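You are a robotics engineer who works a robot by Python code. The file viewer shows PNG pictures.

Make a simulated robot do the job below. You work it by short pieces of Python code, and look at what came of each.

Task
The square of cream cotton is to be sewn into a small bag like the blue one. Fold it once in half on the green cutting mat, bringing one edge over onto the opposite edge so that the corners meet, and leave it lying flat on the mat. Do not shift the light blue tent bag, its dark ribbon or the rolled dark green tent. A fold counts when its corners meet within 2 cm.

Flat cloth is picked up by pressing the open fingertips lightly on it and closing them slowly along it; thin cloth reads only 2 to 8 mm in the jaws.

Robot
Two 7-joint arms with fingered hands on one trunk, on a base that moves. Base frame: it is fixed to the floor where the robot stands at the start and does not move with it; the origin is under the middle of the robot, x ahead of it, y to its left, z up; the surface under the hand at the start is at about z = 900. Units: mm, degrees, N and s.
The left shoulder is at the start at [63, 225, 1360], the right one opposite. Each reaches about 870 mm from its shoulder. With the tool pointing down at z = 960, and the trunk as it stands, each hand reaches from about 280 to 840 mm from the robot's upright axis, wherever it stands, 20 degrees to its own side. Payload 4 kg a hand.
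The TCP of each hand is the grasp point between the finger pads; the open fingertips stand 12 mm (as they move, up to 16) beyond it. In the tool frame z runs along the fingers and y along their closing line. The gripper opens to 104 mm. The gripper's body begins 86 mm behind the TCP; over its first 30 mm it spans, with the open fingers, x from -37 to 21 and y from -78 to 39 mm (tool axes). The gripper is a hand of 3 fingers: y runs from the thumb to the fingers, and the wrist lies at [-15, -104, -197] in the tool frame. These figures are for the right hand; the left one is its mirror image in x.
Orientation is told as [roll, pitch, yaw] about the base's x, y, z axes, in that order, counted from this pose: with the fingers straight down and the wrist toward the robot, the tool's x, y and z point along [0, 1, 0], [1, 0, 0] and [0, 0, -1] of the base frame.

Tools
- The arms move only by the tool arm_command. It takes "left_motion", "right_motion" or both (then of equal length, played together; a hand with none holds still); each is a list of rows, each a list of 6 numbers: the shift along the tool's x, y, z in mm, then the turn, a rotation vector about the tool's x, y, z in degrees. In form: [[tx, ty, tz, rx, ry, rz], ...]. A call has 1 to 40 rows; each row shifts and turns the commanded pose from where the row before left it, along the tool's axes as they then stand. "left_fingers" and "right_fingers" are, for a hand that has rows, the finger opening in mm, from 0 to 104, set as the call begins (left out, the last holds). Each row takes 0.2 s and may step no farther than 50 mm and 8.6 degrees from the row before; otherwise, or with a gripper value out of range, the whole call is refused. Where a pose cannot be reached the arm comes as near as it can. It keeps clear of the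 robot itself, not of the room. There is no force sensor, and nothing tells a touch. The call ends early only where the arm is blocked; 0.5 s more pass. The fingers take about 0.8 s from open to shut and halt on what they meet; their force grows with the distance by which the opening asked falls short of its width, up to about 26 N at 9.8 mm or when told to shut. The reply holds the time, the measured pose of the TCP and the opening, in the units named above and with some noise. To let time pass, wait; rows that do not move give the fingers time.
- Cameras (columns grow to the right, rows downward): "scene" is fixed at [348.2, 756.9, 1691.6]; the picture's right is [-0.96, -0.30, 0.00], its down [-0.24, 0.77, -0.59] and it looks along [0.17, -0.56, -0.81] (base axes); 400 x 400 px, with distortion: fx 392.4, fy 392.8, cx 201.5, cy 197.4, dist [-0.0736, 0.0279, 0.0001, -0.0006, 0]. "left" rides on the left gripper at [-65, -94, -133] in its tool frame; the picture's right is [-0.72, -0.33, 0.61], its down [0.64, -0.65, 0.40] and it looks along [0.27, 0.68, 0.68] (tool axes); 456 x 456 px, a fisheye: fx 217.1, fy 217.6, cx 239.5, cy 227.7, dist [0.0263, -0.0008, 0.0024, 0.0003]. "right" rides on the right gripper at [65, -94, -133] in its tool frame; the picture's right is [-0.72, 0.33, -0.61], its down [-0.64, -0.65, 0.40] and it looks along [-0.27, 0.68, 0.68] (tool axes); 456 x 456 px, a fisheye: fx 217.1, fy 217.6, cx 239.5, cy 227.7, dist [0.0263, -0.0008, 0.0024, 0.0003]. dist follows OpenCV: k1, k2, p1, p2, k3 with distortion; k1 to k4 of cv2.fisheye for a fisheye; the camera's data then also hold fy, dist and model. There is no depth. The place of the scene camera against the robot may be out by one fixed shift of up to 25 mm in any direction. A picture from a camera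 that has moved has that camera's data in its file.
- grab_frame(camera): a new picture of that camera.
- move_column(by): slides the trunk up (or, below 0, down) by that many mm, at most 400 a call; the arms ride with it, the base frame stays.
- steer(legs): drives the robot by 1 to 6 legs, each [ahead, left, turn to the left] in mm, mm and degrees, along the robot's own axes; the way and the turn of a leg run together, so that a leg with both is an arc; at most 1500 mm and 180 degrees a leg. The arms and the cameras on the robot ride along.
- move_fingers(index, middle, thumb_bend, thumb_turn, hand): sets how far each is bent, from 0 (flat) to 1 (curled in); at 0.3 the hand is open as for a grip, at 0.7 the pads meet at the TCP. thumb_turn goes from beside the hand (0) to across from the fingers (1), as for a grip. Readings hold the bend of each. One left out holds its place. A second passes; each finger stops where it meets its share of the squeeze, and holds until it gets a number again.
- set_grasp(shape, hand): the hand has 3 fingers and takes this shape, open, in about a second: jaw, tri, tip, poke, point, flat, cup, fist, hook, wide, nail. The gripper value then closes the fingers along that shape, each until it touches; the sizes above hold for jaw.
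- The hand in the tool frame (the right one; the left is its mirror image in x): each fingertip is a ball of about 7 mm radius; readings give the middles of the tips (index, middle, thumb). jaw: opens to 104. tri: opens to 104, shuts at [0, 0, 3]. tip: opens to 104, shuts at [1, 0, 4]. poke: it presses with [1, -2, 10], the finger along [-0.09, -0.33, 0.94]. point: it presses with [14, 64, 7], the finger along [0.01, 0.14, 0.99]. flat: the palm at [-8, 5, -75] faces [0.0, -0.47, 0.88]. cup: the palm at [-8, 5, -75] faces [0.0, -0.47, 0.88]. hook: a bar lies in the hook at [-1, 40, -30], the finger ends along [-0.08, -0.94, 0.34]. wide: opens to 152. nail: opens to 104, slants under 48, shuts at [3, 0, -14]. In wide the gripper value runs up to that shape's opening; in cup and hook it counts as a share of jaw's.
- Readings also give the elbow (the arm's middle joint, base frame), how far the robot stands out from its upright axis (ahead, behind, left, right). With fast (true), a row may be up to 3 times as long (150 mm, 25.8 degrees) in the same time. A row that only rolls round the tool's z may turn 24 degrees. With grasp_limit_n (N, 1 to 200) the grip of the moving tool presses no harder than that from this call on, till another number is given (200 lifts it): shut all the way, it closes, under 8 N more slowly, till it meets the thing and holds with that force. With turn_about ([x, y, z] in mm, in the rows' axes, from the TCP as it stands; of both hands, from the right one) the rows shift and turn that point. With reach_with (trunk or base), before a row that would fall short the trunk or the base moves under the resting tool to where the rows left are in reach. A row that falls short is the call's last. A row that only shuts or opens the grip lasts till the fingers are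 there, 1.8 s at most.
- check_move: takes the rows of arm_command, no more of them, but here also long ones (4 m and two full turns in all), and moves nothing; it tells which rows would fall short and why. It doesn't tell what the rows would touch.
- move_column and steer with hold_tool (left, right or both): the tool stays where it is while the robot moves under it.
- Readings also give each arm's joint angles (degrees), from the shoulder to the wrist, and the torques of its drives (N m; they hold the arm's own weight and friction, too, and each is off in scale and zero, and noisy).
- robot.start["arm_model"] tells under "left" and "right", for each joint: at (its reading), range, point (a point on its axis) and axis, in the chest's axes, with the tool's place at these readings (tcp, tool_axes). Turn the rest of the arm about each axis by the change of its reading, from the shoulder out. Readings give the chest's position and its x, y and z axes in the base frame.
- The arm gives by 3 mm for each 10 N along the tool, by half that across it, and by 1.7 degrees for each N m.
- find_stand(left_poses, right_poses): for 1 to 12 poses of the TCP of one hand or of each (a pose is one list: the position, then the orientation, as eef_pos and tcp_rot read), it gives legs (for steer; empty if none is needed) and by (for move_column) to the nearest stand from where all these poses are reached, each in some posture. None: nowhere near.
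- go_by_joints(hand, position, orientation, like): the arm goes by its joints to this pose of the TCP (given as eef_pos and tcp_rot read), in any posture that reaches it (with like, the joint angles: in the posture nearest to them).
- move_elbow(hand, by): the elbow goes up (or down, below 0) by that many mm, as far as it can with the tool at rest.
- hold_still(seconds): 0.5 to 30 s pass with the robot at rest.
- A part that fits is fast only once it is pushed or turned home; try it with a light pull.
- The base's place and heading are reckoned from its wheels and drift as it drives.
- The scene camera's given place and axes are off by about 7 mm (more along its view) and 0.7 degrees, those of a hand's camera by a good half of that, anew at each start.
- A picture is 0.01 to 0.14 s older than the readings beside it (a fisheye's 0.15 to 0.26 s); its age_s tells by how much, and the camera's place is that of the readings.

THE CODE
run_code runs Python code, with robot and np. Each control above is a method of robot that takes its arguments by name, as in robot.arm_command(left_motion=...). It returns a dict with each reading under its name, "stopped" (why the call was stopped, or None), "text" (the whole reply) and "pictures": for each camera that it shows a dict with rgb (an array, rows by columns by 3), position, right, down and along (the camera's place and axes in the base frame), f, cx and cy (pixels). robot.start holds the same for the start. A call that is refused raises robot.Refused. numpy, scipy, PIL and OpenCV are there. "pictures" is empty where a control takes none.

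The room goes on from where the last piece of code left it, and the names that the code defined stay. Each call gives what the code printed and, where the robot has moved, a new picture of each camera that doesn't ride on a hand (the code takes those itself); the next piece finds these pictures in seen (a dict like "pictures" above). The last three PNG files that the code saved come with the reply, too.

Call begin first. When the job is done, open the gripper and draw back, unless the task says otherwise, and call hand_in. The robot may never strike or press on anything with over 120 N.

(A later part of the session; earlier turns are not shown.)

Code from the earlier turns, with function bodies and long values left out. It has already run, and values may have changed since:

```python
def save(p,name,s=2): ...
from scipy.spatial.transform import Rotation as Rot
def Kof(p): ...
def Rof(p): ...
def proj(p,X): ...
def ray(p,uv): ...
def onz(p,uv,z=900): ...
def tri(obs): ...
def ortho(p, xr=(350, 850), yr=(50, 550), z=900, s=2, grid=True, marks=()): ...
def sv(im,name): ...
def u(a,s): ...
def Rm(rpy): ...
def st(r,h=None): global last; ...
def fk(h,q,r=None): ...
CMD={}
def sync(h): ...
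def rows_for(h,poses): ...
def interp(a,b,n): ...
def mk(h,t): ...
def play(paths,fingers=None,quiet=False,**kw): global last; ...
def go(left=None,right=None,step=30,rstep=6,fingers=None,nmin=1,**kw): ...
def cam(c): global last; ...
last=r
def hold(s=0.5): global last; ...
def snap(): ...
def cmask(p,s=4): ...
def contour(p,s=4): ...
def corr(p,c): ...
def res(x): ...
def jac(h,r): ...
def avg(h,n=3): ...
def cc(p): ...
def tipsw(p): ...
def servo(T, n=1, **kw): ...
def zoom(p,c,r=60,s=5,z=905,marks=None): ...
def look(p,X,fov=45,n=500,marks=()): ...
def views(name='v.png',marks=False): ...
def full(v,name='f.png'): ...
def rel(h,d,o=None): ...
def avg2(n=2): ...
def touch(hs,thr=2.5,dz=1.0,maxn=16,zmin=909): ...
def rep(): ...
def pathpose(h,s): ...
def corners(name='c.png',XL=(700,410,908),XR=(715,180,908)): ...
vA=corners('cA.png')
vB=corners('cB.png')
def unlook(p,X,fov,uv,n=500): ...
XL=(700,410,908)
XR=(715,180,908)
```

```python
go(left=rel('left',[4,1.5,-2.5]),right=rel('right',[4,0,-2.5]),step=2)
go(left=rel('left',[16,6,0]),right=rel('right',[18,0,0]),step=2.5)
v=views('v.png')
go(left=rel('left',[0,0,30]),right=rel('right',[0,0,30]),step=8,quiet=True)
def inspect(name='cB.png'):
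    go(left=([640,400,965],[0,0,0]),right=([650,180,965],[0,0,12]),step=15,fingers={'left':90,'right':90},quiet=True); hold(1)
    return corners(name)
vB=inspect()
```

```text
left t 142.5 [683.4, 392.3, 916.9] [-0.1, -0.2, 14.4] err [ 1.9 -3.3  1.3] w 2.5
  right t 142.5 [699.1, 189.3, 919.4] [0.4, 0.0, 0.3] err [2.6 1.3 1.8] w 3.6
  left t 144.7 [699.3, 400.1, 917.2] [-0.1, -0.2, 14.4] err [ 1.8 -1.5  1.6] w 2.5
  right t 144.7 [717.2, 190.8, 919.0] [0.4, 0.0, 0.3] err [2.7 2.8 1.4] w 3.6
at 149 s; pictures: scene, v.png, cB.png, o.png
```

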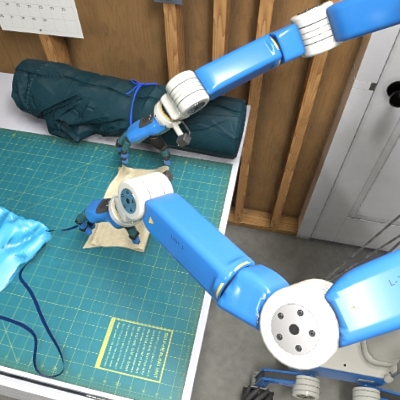

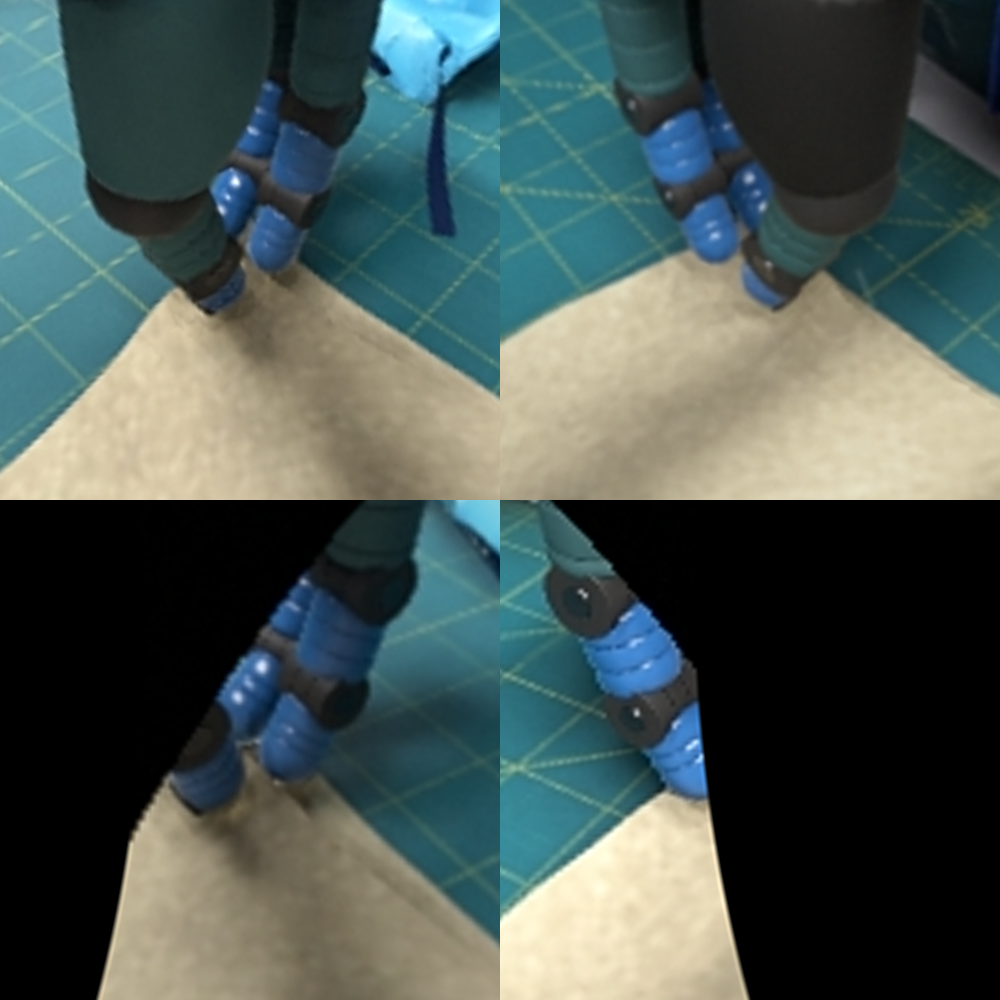

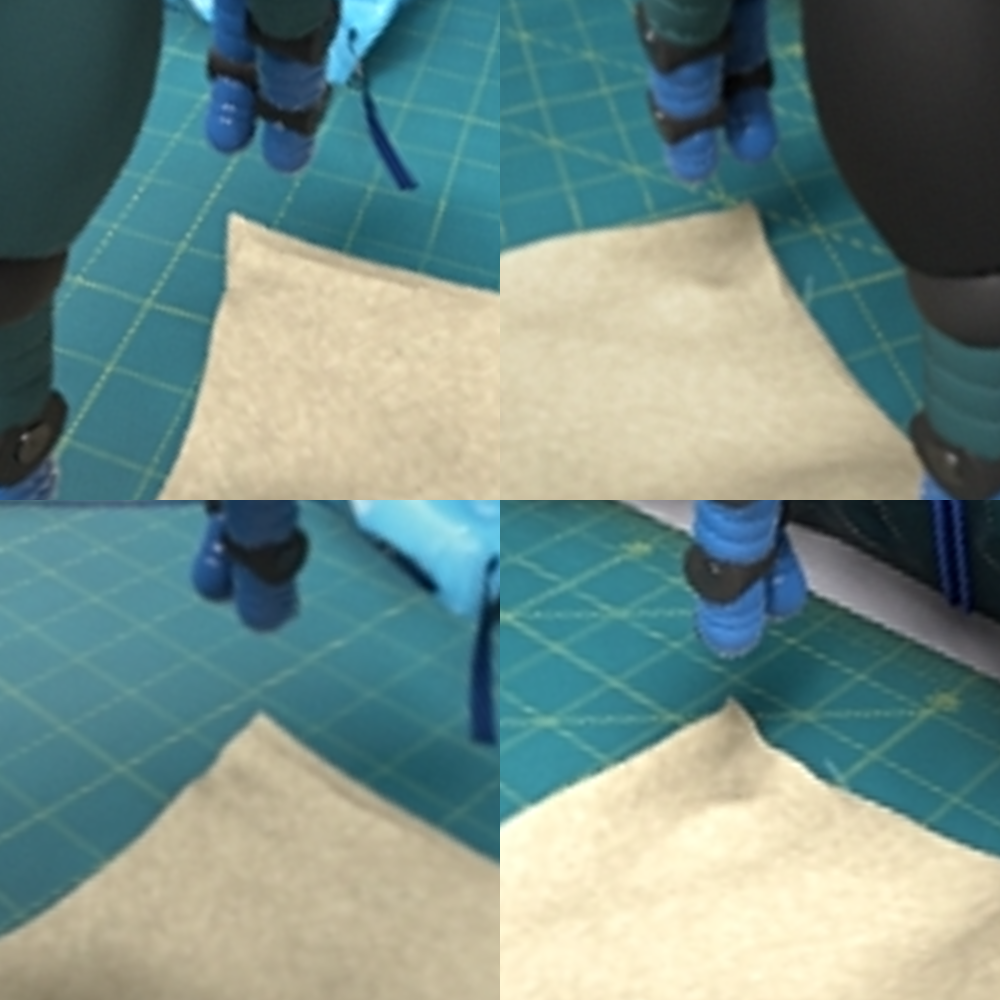

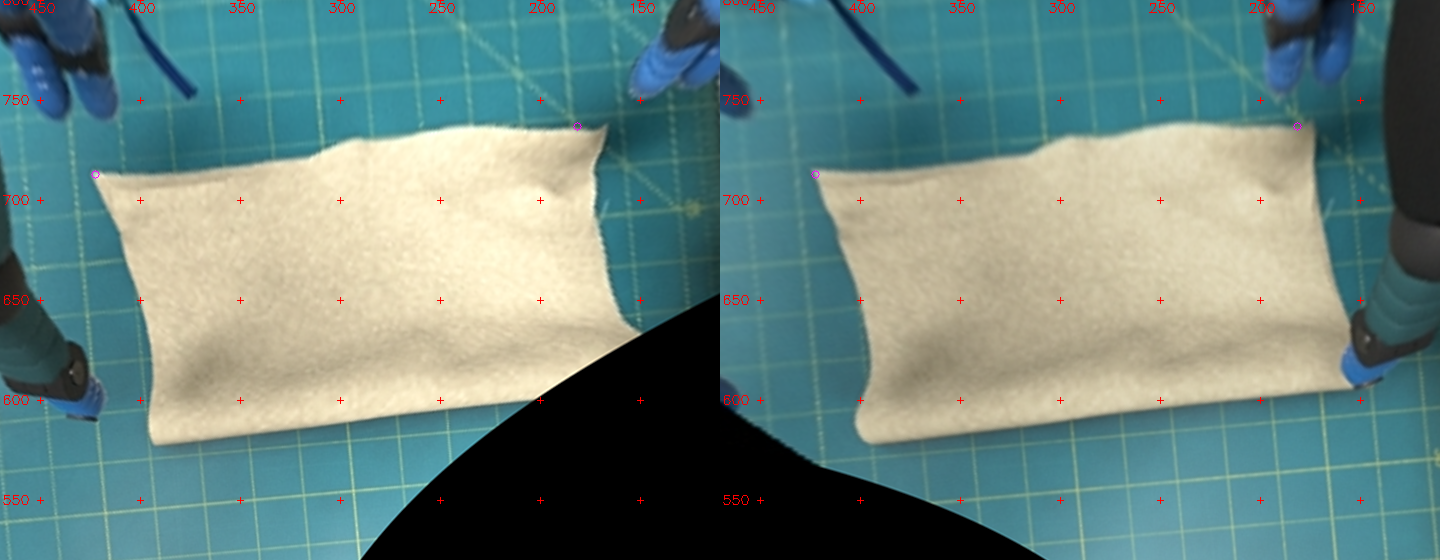

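```python
print('Rtip',tri([unlook(vB['left'],XR,25,(730,696)),unlook(vB['right'],XR,35,(751,200))]))
sv(np.hstack([look(vB['left'],(705,415,908),12),look(vB['right'],(705,415,908),8),look(vB['right'],(725,180,910),12)]),'z.png')
go(left=([500,450,990],[0,0,0]),right=([520,170,990],[0,0,8]),step=20,quiet=True); hold(1)
vC=snap(); S1=cam('scene')
sv(np.vstack([np.hstack([look(vC['left'],(655,290,905),55,700),look(vC['right'],(655,290,905),55,700)])]),'w.png')
sv(look(S1,(670,285,900),22,900),'s.png')
```

```text
Rtip (array([727.18158132, 176.39933788, 917.6703506 ]), [np.float64(0.4773260072579177), np.float64(0.4773260072581019)])
at 152 s; pictures: scene, z.png, w.png, s.png
```

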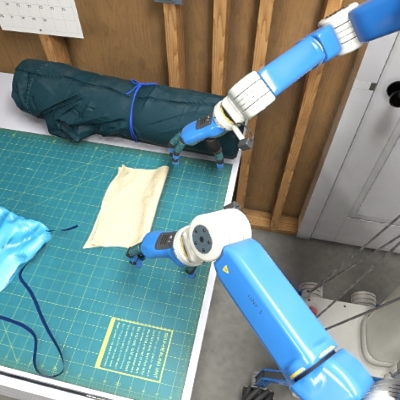

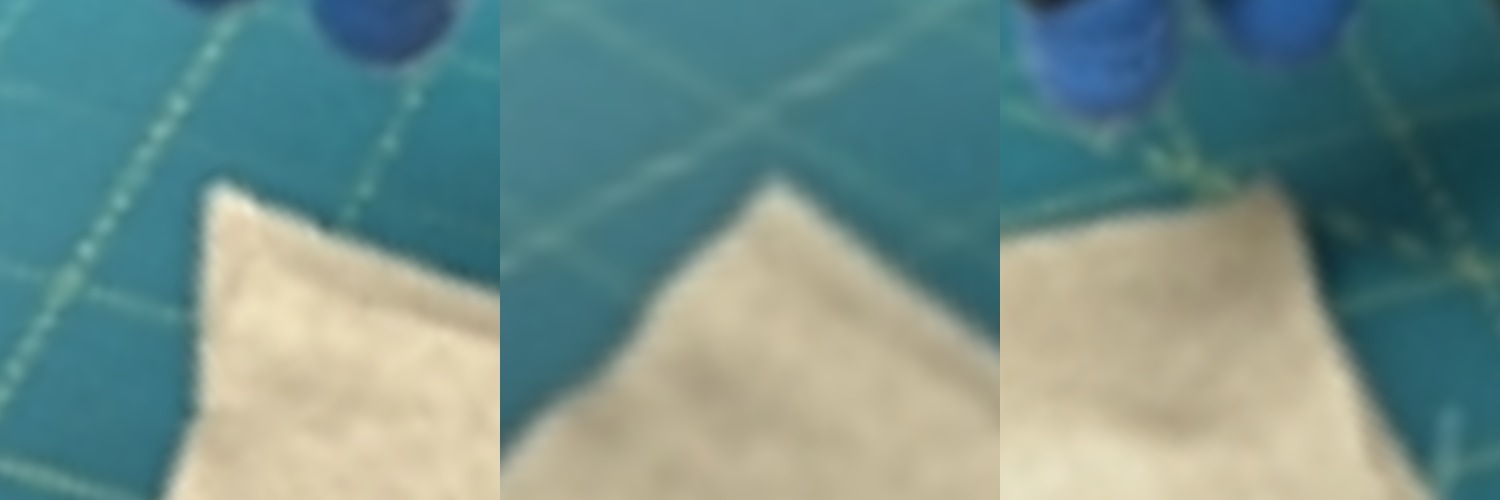

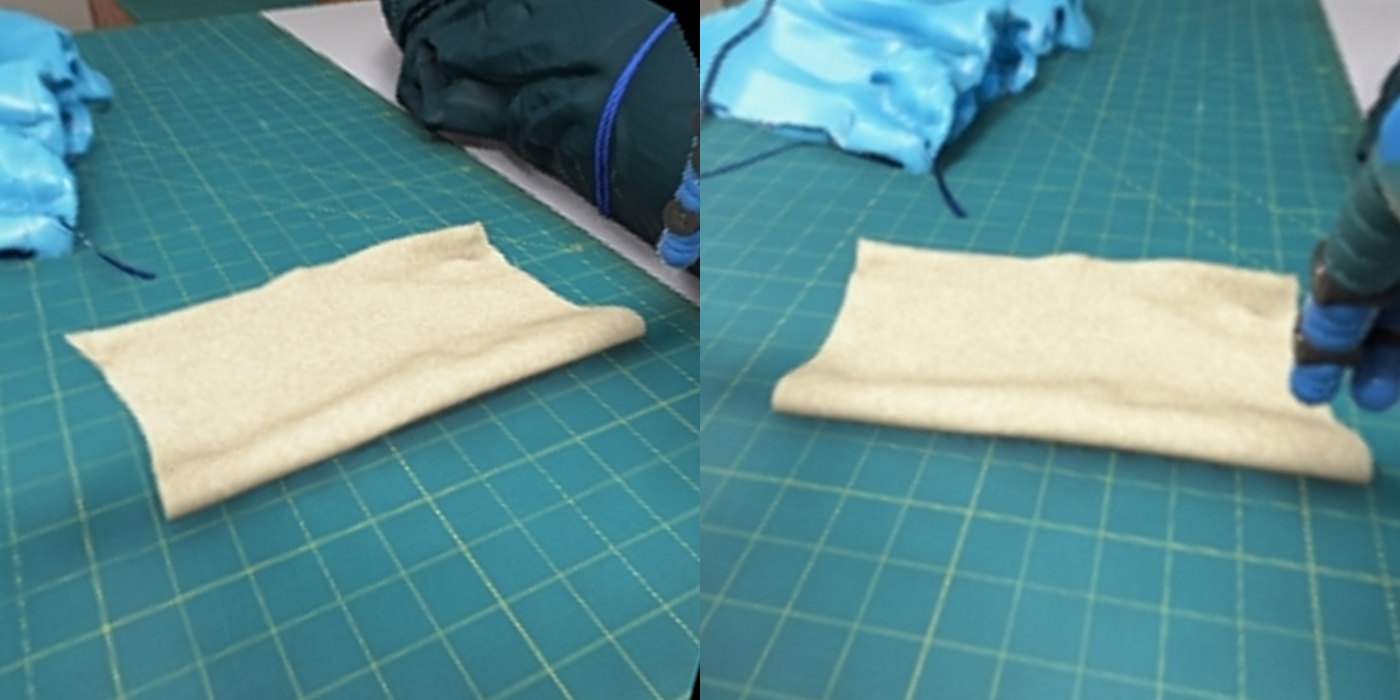

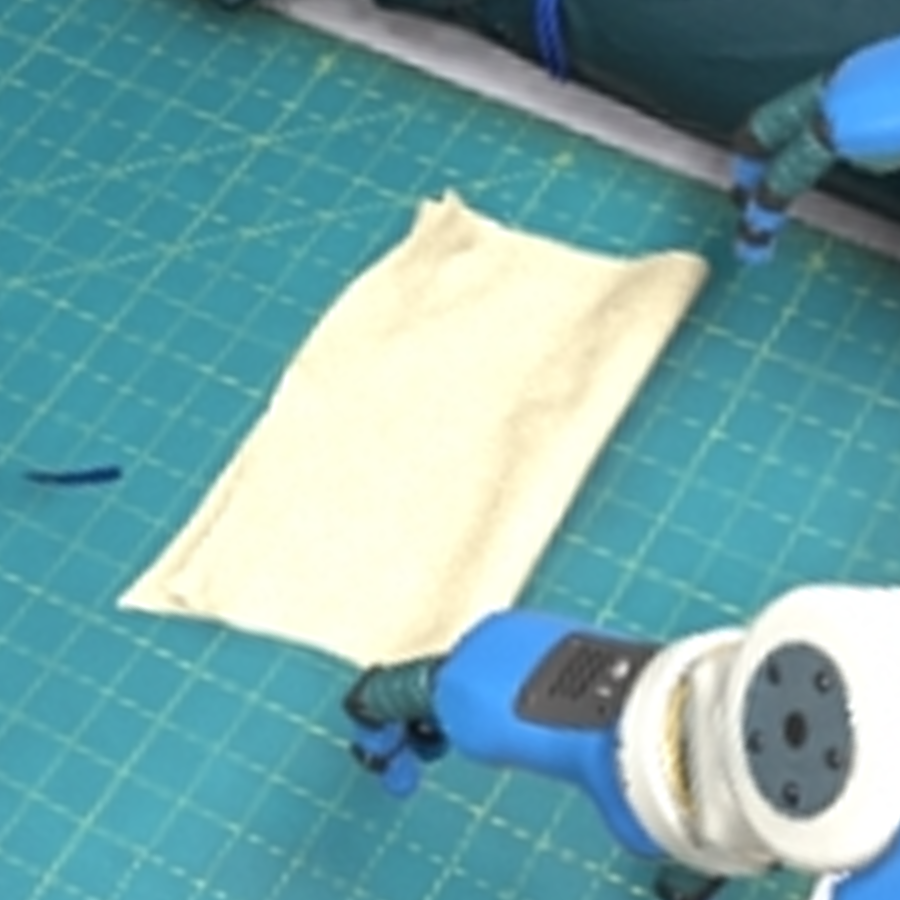

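```python
go(right=([520,150,1080],[0,0,8]),quiet=True)
W=[]
for pos,o in [([680,470,960],[0,-30,0]),([690,500,960],[0,-25,-35]),([650,440,960],[0,-30,20])]:
    r=go(left=(pos,o),step=20); print(r['left_elbow']); hold(1); W.append(snap()['left']); print(W[-1]['position'])
XL2=(705,415,908)
sv(np.vstack([np.hstack([look(p,XL2,22) for p in W]),np.hstack([look(p,(660,300,908),60) for p in W])]),'z.png')
```

```text
left t 156.6 [681.4, 466.1, 960.1] [0.2, -30.1, -0.7] err [ 1.4 -3.9  0.1] w 89.5
[189.3, 566.3, 1159.0]
[ 533.2  405.5 1028. ]
  left t 159.4 [693.8, 496.9, 961.8] [0.2, -25.0, -35.7] err [ 3.8 -3.1  1.8] w 89.5
[288.3, 602.0, 1276.8]
[ 539.8  526.2 1040.1]
  left t 163.7 [652.6, 436.7, 960.8] [0.1, -30.5, 19.5] err [ 2.6 -3.3  0.8] w 89.5
[170.9, 502.7, 1133.4]
[ 533.6  329.1 1026.8]
at 165 s; pictures: scene, z.png
```

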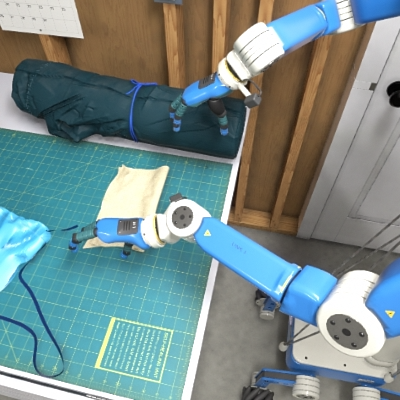

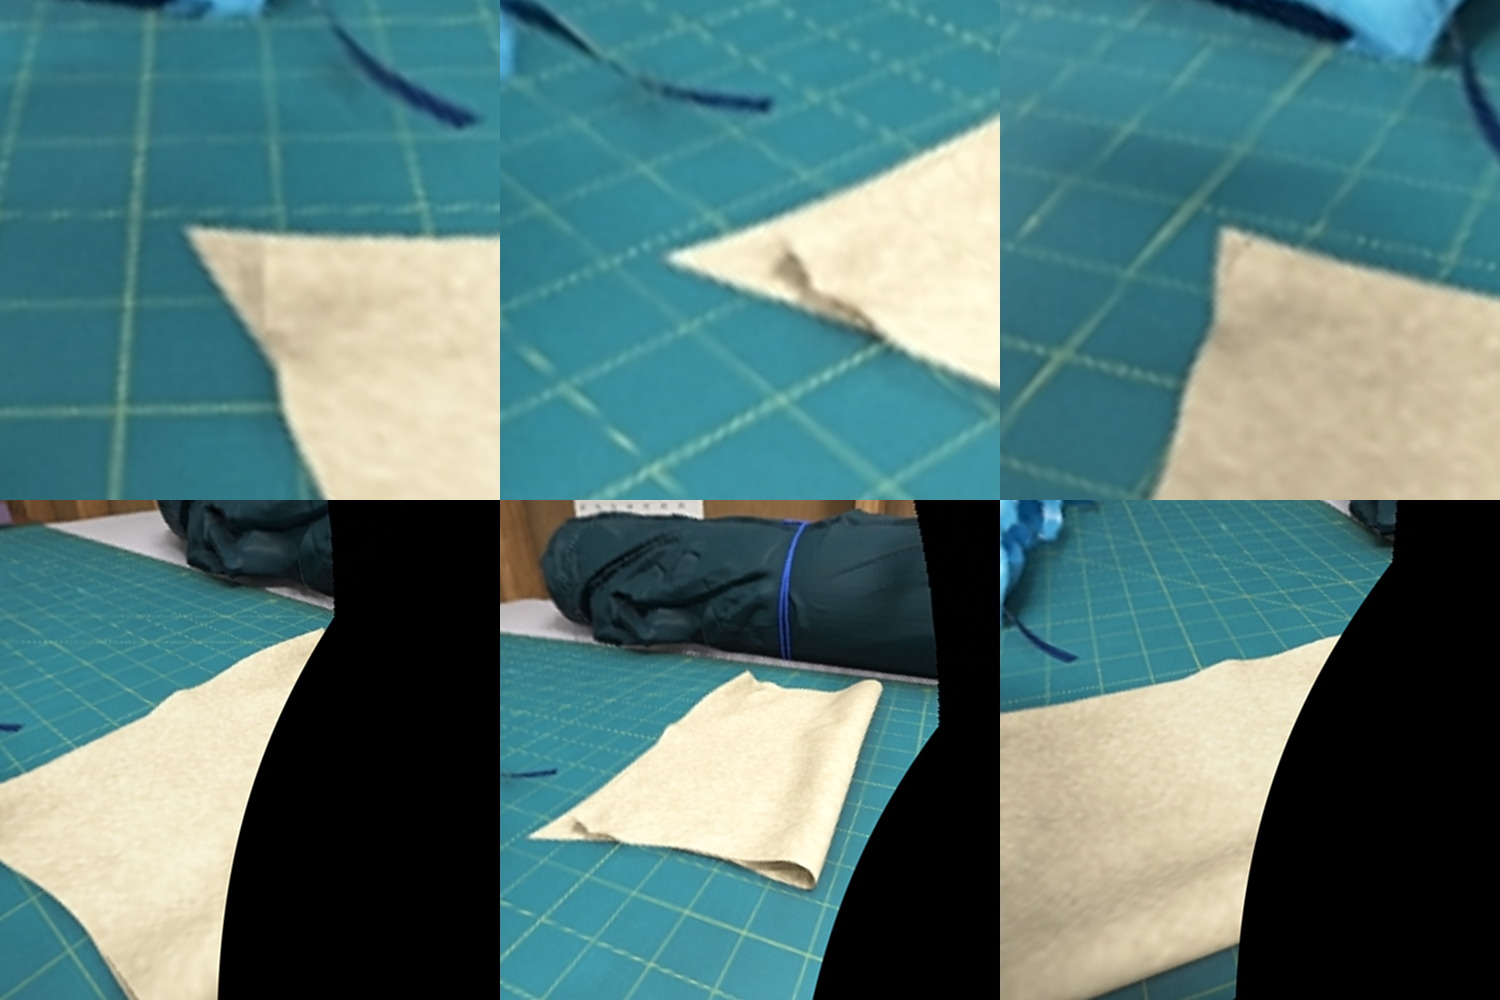

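```python
a=tri([unlook(W[0],XL2,22,(262,243)),unlook(W[1],XL2,22,(785,238)),unlook(W[2],XL2,22,(1243,237))]);print(a)
b=tri([unlook(W[0],XL2,22,(187,227)),unlook(W[1],XL2,22,(664,258)),unlook(W[2],XL2,22,(1223,227))]);print(b)
print(a[0]-b[0],np.linalg.norm(a[0]-b[0]))
for uv in [(790,861),(815,878),(810,888),(740,860)]:
    q,px=unlook(W[1],(660,300,908),60,uv); d=ray(q,px)[0]; print(uv,(q['position']+d*(390-q['position'][1])/d[1]).round(1))
```

```text
(array([697.50794903, 412.72740749, 914.68998477]), [np.float64(0.026364651763445247), np.float64(0.6645142184299891), np.float64(0.6454400260151346)])
(array([716.87986654, 426.49629106, 903.65416062]), [np.float64(0.25282010752937417), np.float64(0.1838688943493354), np.float64(0.4338740874087716)])
[-19.37191751 -13.76888357  11.03582416] 26.203869134049462
(790, 861) [593.1 390.  911.9]
(815, 878) [581.4 390.  907.4]
(810, 888) [583.2 390.  900.9]
(740, 860) [617.8 390.  902.2]
at 165 s; pictures: none, as the robot has not moved
```

```python
go(left=([672,396,960],[0,0,12]),right=([650,180,965],[0,0,12]),step=20,fingers={'left':4},nmin=6); hold(0.5)
go(left=([678,396,926],None),step=10)
servo({'left':[680,396,919]})
touch(['left'],thr=1.2,dz=0.8,maxn=12); rep()
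def lc(name='z.png'):
    v=snap(); s=cam('scene')
    sv(np.hstack([look(v['left'],(700,412,908),30),look(v['right'],(705,415,908),18),look(s,(722,415,903),9)]),name); return v
v0=lc('z0.png')
go(left=rel('left',[5,4.5,0]),step=1.5); rep()
v1=lc('z1.png')
```

```text
left t 167.1 [672.5, 394.4, 961.8] [0.2, 0.0, 11.7] err [ 0.5 -1.6  1.8] w 24.7
  right t 167.1 [654.0, 180.0, 963.7] [0.4, -0.4, 11.8] err [ 4.   0.  -1.3] w 88.4
  left t 169.1 [679.6, 394.7, 926.6] [0.2, 0.0, 11.8] err [ 1.6 -1.3  0.6] w 3.0
 left cmd 917.6 z 918.4 F 0.3 |
 left cmd 916.8 z 918.3 F 0.2 |
 left cmd 916.0 z 916.8 F 0.4 |
 left cmd 915.2 z 918.6 F 0.2 |
 left cmd 914.4 z 916.2 F 0.1 |
 left cmd 913.6 z 915.5 F 0.3 |
 left cmd 912.8 z 915.1 F 1.1 |
 left cmd 912.0 z 914.0 F 2.9 |
left [680.7, 395.2, 914.0] [0.2, -0.1, 11.9] w 1.7 [[-6.5, 7.7, 4.1], [11.5, 7.8, 3.7], [0.1, -5.5, 2.7]] [0.7, 0.7, 0.71, 1.0] [24.02, 1.93, 2.43, 3.17, -0.14, 0.29, 0.08]
right [653.7, 179.6, 963.7] [0.2, -0.6, 11.7] w 88.4 [[6.3, 51.7, 4.0], [-11.1, 51.7, 4.2], [0.5, -54.3, 2.8]] [0.35, 0.36, 0.37, 0.98] [14.78, 3.29, 6.0, 5.16, -0.29, 0.31, -0.06]
  left t 186.6 [684.7, 399.8, 913.6] [0.2, 0.0, 11.6] err [ 1.4 -1.9  1.6] w 1.8
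left [684.7, 399.8, 913.6] [0.2, 0.0, 11.6] w 1.8 [[-6.5, 7.7, 4.1], [11.5, 7.8, 3.7], [0.1, -5.5, 2.7]] [0.7, 0.7, 0.71, 1.0] [25.13, 2.02, 2.65, 3.31, -0.17, 0.44, 0.04]
right [653.6, 179.6, 963.8] [0.2, -0.6, 11.7] w 88.4 [[6.3, 51.7, 4.0], [-11.1, 51.7, 4.2], [0.5, -54.3, 2.8]] [0.35, 0.36, 0.37, 0.98] [14.55, 3.81, 5.95, 5.21, -0.27, 0.33, -0.04]
at 187 s; pictures: scene, z0.png, z1.png
```

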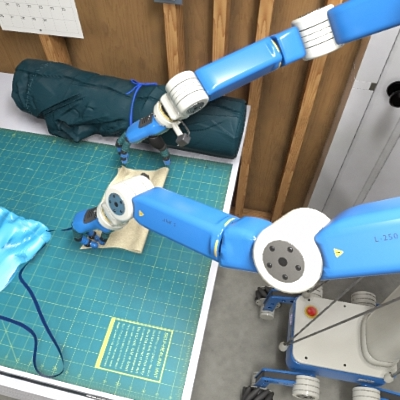

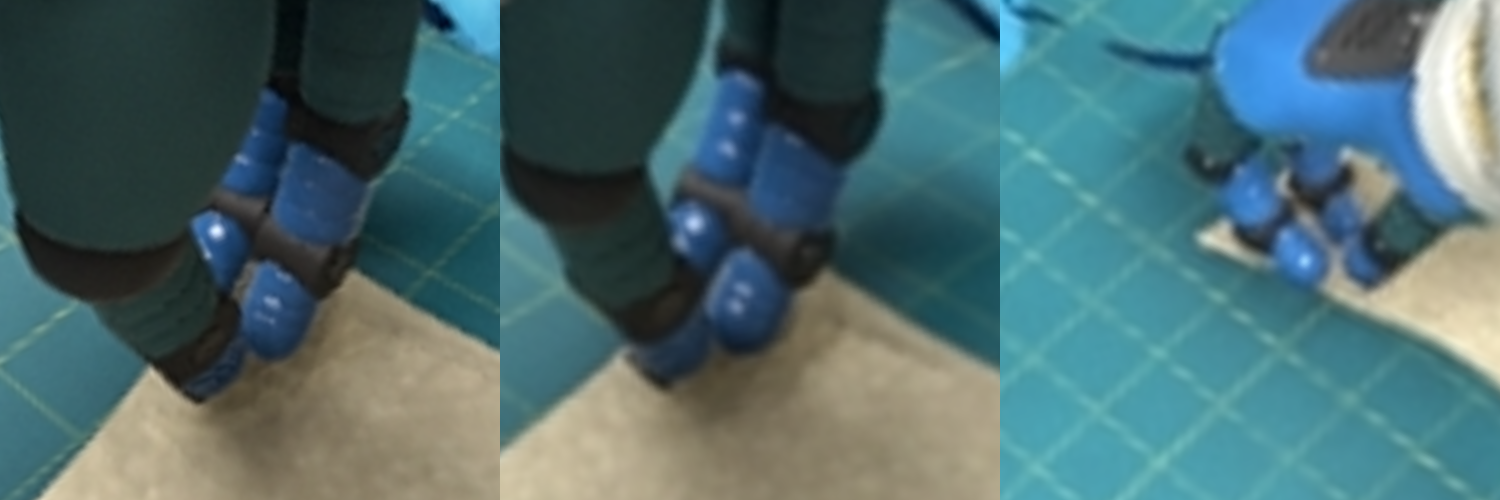

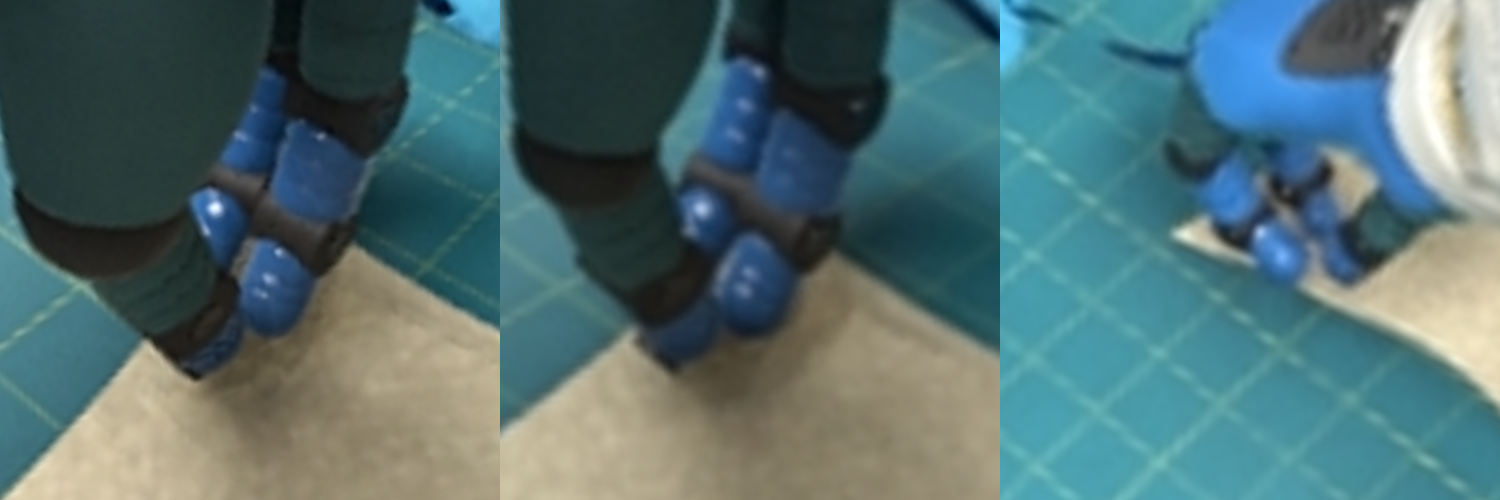

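```python
go(left=rel('left',[0,0,35]),step=7,quiet=True)
go(right=([540,150,1060],[0,0,8]),quiet=True)
def lviews(XC=(708,418,908),name='z.png',ps=(([680,470,960],[0,-20,0]),([690,500,960],[0,-15,-35]),([720,500,960],[0,-5,-60]))):
    W=[]
    for pos,o in ps:
        r=go(left=(pos,o),step=20,fingers={'left':90},quiet=True); hold(1); W.append(snap()['left'])
    sv(np.vstack([np.hstack([look(p,XC,22) for p in W]),np.hstack([look(p,(660,340,908),60) for p in W])]),name); return W
XL2=(708,418,908)
W=lviews()
```

```text
at 197 s; pictures: scene, z.png
```

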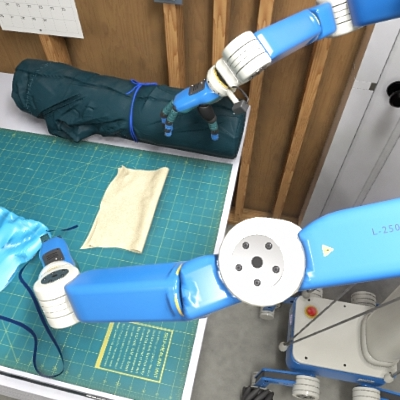

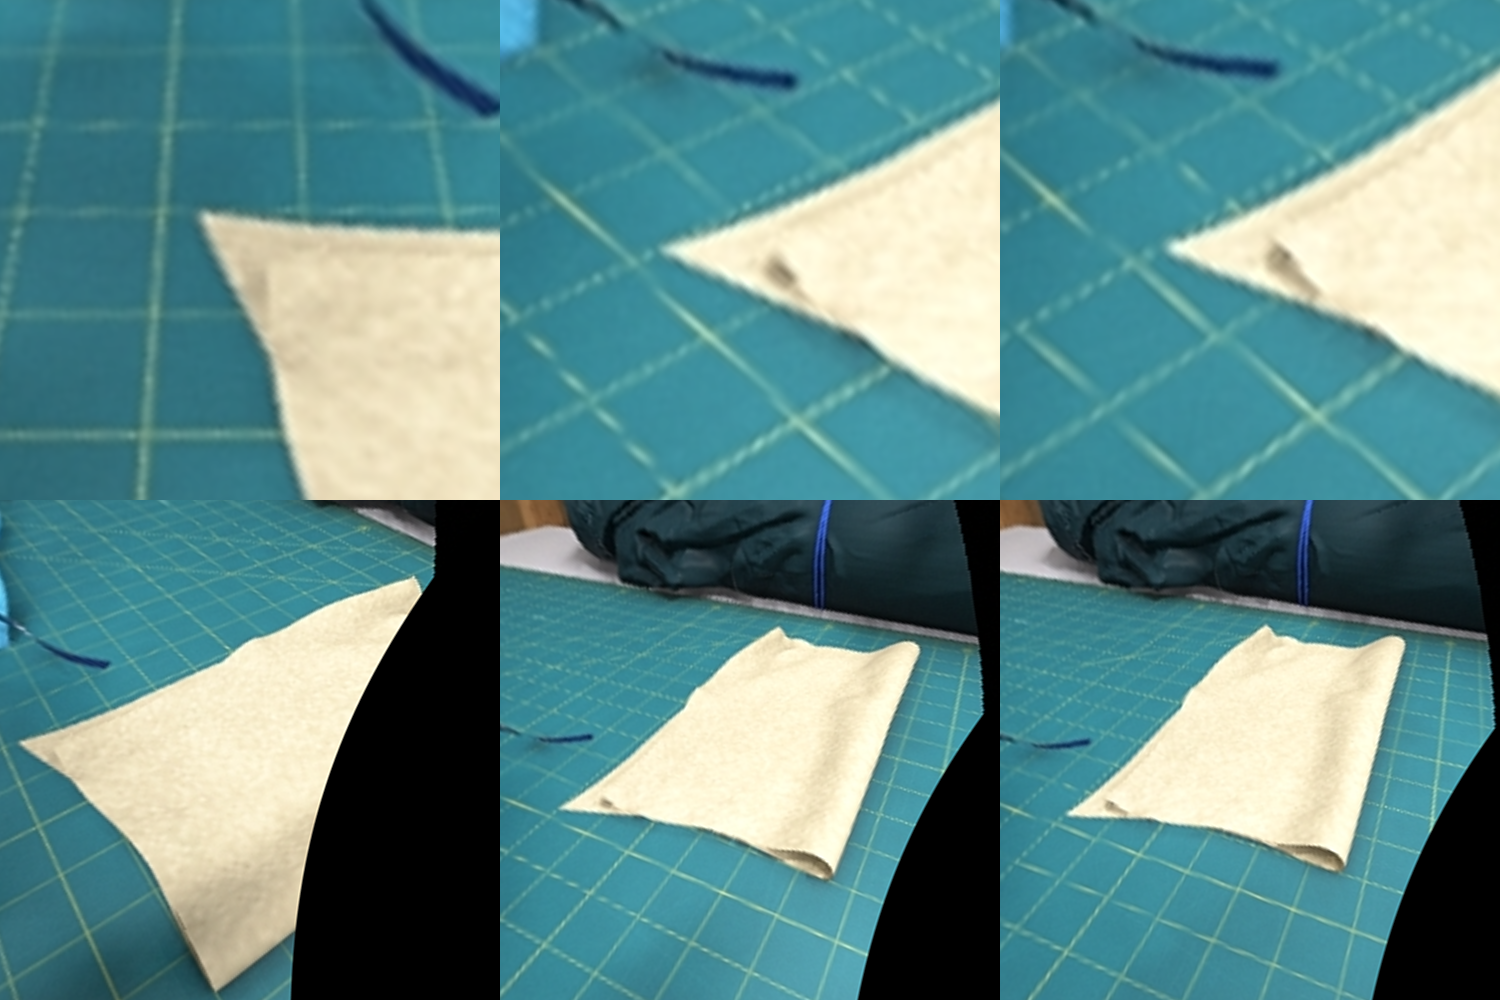

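```python
a=tri([unlook(W[0],XL2,22,(267,265)),unlook(W[1],XL2,22,(776,249)),unlook(W[2],XL2,22,(1276,240))]);print(a)
b=tri([unlook(W[0],XL2,22,(199,210)),unlook(W[1],XL2,22,(661,249)),unlook(W[2],XL2,22,(1163,246))]);print(b)
print(a[0]-b[0],np.linalg.norm(a[0]-b[0]))
def enh(im):
    g=im.astype(float); return np.clip((g-130)*2.1,0,255).astype(np.uint8)
sv(np.hstack([enh(ortho(cc(W[i]),(560,750),(300,450),905,4,marks=[a[0],b[0]])) for i in (0,2)]),'o.png')
print(last['left_joint angles'],last['left_elbow'])
```

```text
(array([704.09528163, 414.67843998, 909.83550923]), [np.float64(1.0034994018900452), np.float64(0.27468149559187727), np.float64(1.2297903843830893)])
(array([722.60458402, 428.41299089, 903.40625231]), [np.float64(0.11293783686543549), np.float64(0.8195957676461342), np.float64(0.7328147298619497)])
[-18.50930239 -13.73455091   6.42925692] 23.928382894016767
[56.6, 21.2, -41.4, 12.0, 115.6, -43.5, -85.5] [317.2, 531.9, 1279.6]
at 197 s; pictures: o.png
```

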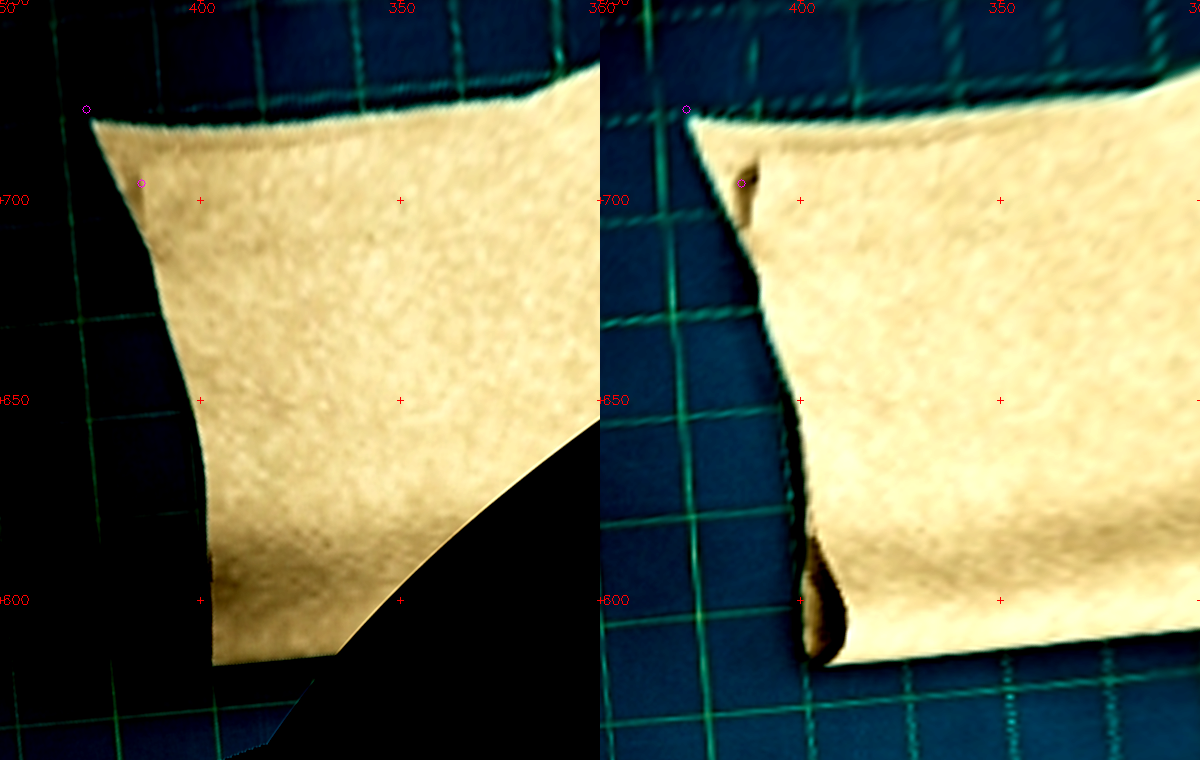

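```python
go(left=([680,440,985],[0,0,10]),step=20)
r=robot.set_grasp(shape='tip',hand='left'); last=r; rep()
for w in [40,24,16,8,0]:
    r=play({'left':[CMD['left']]*4},{'left':w},quiet=True); 
    print(w,r['left_gripper_width'],r['left_fingertips'],r['left_bend'])
r=play({'left':[CMD['left']]*4},{'left':24},quiet=True); print(r['left_joint angles'])
go(right=([650,200,975],[0,0,12]),step=25); hold()
v=views()
```

```text
left t 200.3 [678.2, 429.8, 990.3] [-7.4, -3.4, 29.9] err [ -1.8 -10.2   5.3] w 90.4
left [678.4, 430.0, 990.5] [-7.3, -3.6, 29.8] w 97.2 [[0.4, 58.4, 2.5], [8.3, -4.6, -44.4], [0.4, -60.0, 0.6]] [0.32, 0.92, 0.33, 0.97] [26.14, 4.42, 5.4, 2.59, -0.59, 0.31, 0.07]
right [542.1, 150.5, 1059.7] [0.4, -0.4, 8.0] w 88.4 [[6.3, 51.7, 4.0], [-11.1, 51.7, 4.2], [0.5, -54.3, 2.8]] [0.35, 0.36, 0.37, 0.98] [11.64, 4.56, 6.64, 4.89, -0.45, 0.24, -0.04]
40 38.6 [[0.5, 26.5, 3.9], [9.9, -4.0, -47.1], [-0.5, -27.8, 3.1]] [0.54, 0.93, 0.55, 1.0]
24 25.0 [[-0.5, 18.3, 4.5], [9.9, -4.0, -47.1], [-0.4, -20.3, 2.6]] [0.61, 0.93, 0.6, 1.0]
16 14.5 [[-0.3, 15.2, 3.4], [9.9, -4.0, -47.1], [-0.1, -16.3, 3.3]] [0.63, 0.93, 0.64, 1.0]
8 8.0 [[-1.5, 11.1, 4.0], [9.9, -4.0, -47.1], [-0.4, -12.0, 2.6]] [0.67, 0.93, 0.68, 1.0]
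0 0.0 [[-1.6, 4.0, 3.4], [8.7, -2.8, -55.8], [4.0, -2.1, 1.8]] [0.7, 0.99, 0.7, 1.0]
[48.1, 26.4, -53.4, 65.4, 16.4, -61.4, 79.3]
  right t 212.7 [651.8, 200.6, 975.6] [0.2, -0.4, 11.8] err [1.8 0.6 0.6] w 88.4
at 213 s; pictures: scene, v.png
```

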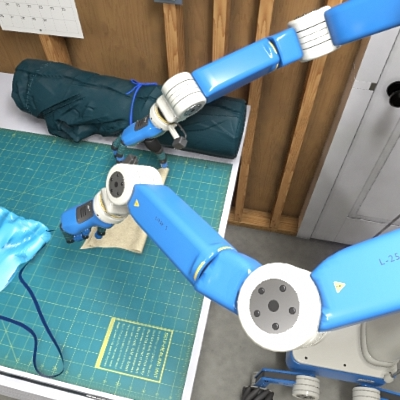

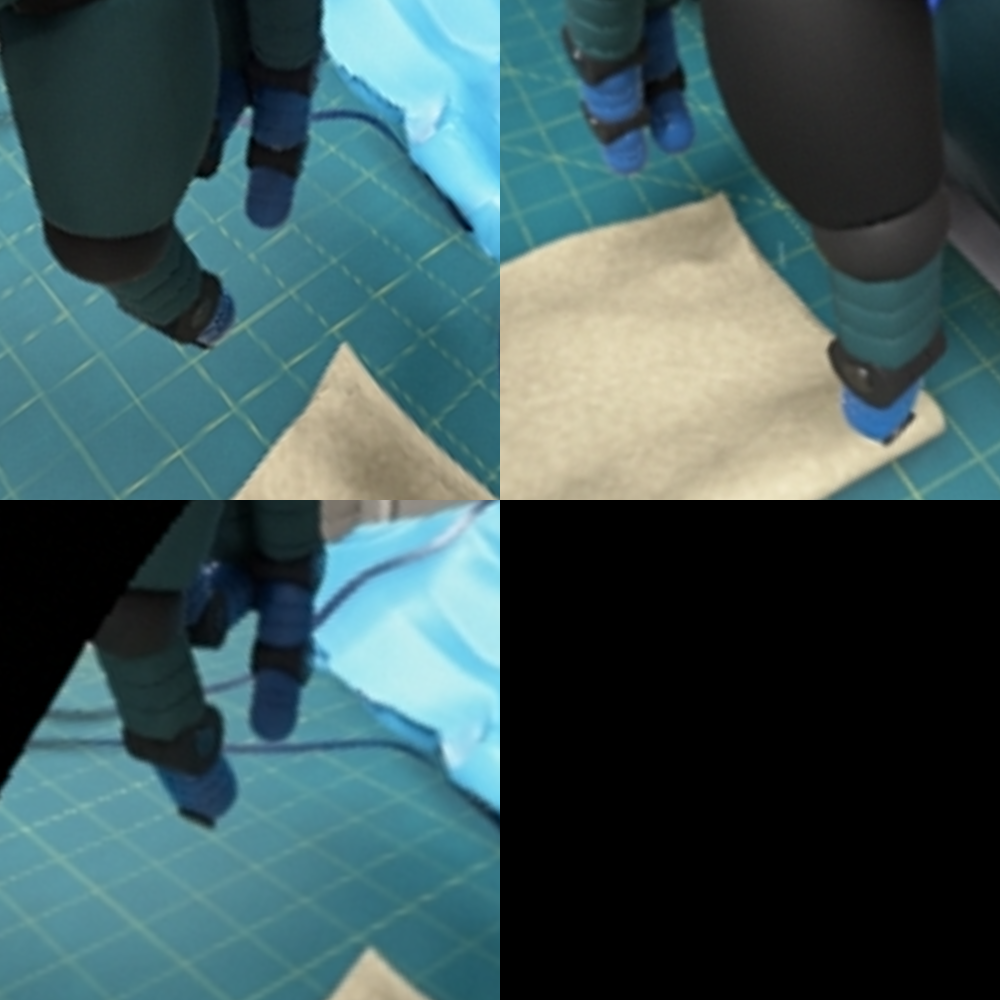

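```python
_play=play
def play(paths,fingers=None,quiet=False,**kw):
    r=_play(paths,fingers,quiet,**kw)
    for h in paths:
        e=np.linalg.norm(np.array(r[h+'_eef_pos'])-CMD[h][0]); ea=np.degrees(Rot.from_matrix(CMD[h][1].T@Rm(r[h+'_tcp_rot'])).magnitude())
        if e>9 or ea>2.5:
            print(r['text'][:300]); sync(h); raise RuntimeError(f'{h} off by {e:.1f} mm {ea:.1f} deg')
    return r
sync('left')
TL=a[0].copy(); BL=b[0].copy()
yaw=25; d=np.array([np.cos(np.radians(yaw)),np.sin(np.radians(yaw)),0])
c=TL-7*d
go(left=([c[0],c[1],950],[0,-3,yaw]),step=15)
go(left=([c[0],c[1],928],None),step=10)
servo({'left':[c[0],c[1],922]}); hold(); rep()
def lc(name='z.png',X=(703,414,908),marks=True):
    v=snap(); s=cam('scene'); m=[TL,BL] if marks else ()
    sv(np.hstack([look(v['left'],X,26,marks=m),look(v['right'],X,17,marks=m),look(s,np.array(X)+[18,0,-4],8)]),name); return v
v=lc(); print(tipsw(v['left']).round(1))
```

```text
left t 214.7 [697.6, 409.3, 951.7] [0.1, -2.9, 24.9] err [-0.2 -2.4  1.7] w 24.9
  left t 215.6 [698.3, 410.9, 929.5] [0.1, -2.8, 25.1] err [ 0.5 -0.8  1.5] w 24.9
left [698.2, 410.8, 921.4] [0.1, -2.8, 25.1] w 24.9 [[0.2, 19.3, 4.2], [9.1, -4.0, -47.5], [-0.4, -20.0, 3.5]] [0.61, 0.93, 0.61, 1.0] [27.69, 2.74, 3.44, 2.05, -0.53, 0.25, 0.1]
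right [651.8, 200.4, 975.7] [0.3, -0.4, 11.8] w 88.4 [[6.3, 51.7, 4.0], [-11.1, 51.7, 4.2], [0.5, -54.3, 2.8]] [0.35, 0.36, 0.37, 0.98] [14.85, 2.95, 6.07, 5.09, -0.31, 0.31, -0.05]
[[715.8 419.3 918.1]
 [688.7 416.3 968.7]
 [680.4 402.  916.9]]
at 218 s; pictures: scene, z.png
```

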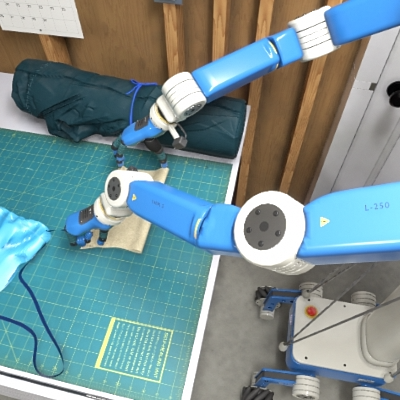

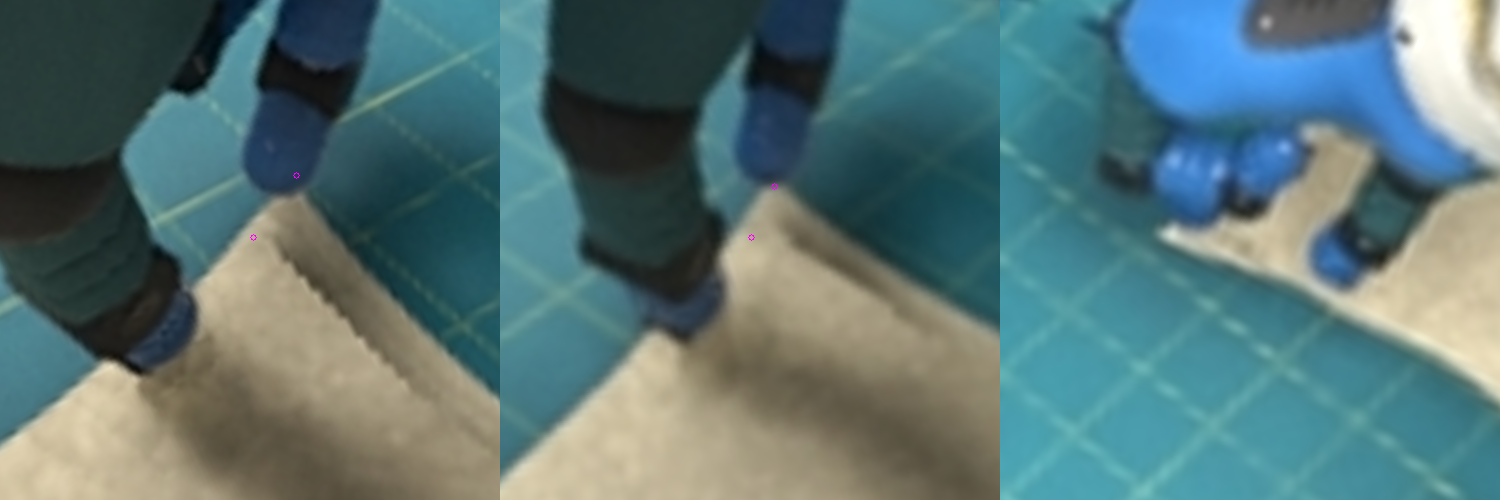

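```python
go(left=rel('left',[0,-2.8,-2],[0,-2.0,yaw]),quiet=True)
touch(['left'],thr=0.9,dz=0.7,maxn=12); rep()
v=lc('z0.png',marks=False)
```

```text
left cmd 917.5 z 918.0 F -0.3 |
 left cmd 916.8 z 918.0 F -0.4 |
 left cmd 916.1 z 918.0 F -0.3 |
 left cmd 915.4 z 917.6 F -0.0 |
 left cmd 914.7 z 916.3 F -0.1 |
 left cmd 914.0 z 914.8 F 0.9 |
 left cmd 913.3 z 914.8 F 0.9 |
left [697.4, 407.4, 914.8] [0.1, -1.9, 25.1] w 24.9 [[0.2, 19.3, 4.2], [9.1, -4.0, -47.5], [-0.4, -20.0, 3.5]] [0.61, 0.93, 0.61, 1.0] [27.09, 2.63, 2.68, 1.82, -0.4, 0.27, 0.08]
right [651.7, 200.3, 975.8] [0.3, -0.4, 11.8] w 88.4 [[6.3, 51.7, 4.0], [-11.1, 51.7, 4.2], [0.5, -54.3, 2.8]] [0.35, 0.36, 0.37, 0.98] [14.9, 3.16, 6.09, 5.16, -0.3, 0.31, -0.03]
at 231 s; pictures: scene, z0.png
```

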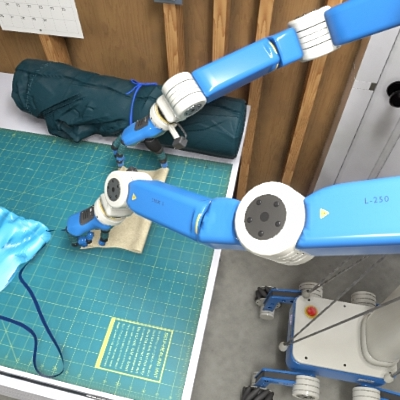

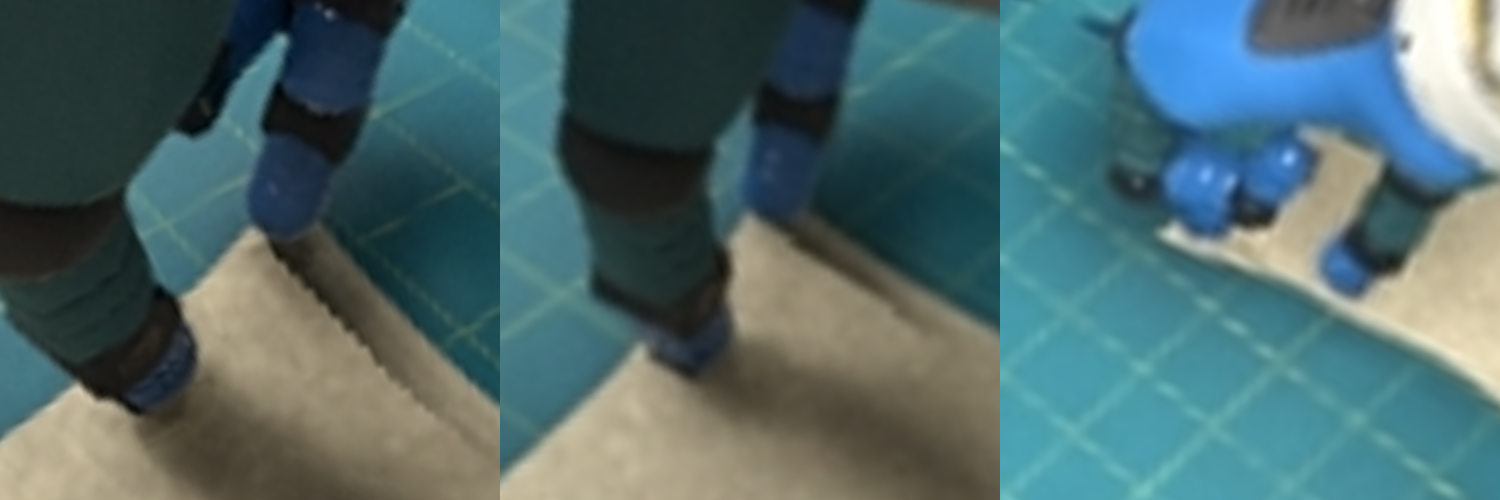

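```python
go(left=rel('left',[0,0,1.8]),quiet=True); print(avg2(3)['left']['eef_pos'])
go(left=rel('left',-1*d),fingers={'left':16},nmin=3,quiet=True,grasp_limit_n=6)
v=lc('z0.png',marks=False); rep()
go(left=rel('left',-1*d),fingers={'left':8},nmin=3,quiet=True)
v=lc('z1.png',marks=False); rep()
```

```text
[696.8        407.73333333 916.36666667]
left [696.8, 407.7, 916.4] [0.1, -1.9, 25.1] w 16.3 [[0.3, 15.3, 3.6], [9.1, -4.3, -48.7], [0.4, -16.1, 2.8]] [0.63, 0.94, 0.64, 1.0] [27.97, 2.61, 3.12, 1.78, -0.47, 0.26, 0.05]
right [651.8, 200.4, 975.7] [0.3, -0.4, 11.8] w 88.4 [[6.3, 51.7, 4.0], [-11.1, 51.7, 4.2], [0.5, -54.3, 2.8]] [0.35, 0.36, 0.37, 0.98] [14.87, 3.08, 6.06, 5.17, -0.3, 0.32, -0.02]
left [696.4, 408.2, 916.5] [0.1, -1.9, 25.1] w 9.1 [[-0.8, 10.7, 4.6], [8.5, -4.1, -46.6], [-0.2, -11.8, 2.6]] [0.66, 0.93, 0.66, 1.0] [27.78, 2.83, 3.08, 2.11, -0.42, 0.32, 0.16]
right [651.8, 200.4, 975.8] [0.3, -0.4, 11.8] w 88.4 [[6.3, 51.7, 4.0], [-11.1, 51.7, 4.2], [0.5, -54.3, 2.8]] [0.35, 0.36, 0.37, 0.98] [14.83, 3.08, 5.92, 5.12, -0.3, 0.31, -0.05]
at 237 s; pictures: scene, z0.png, z1.png
```

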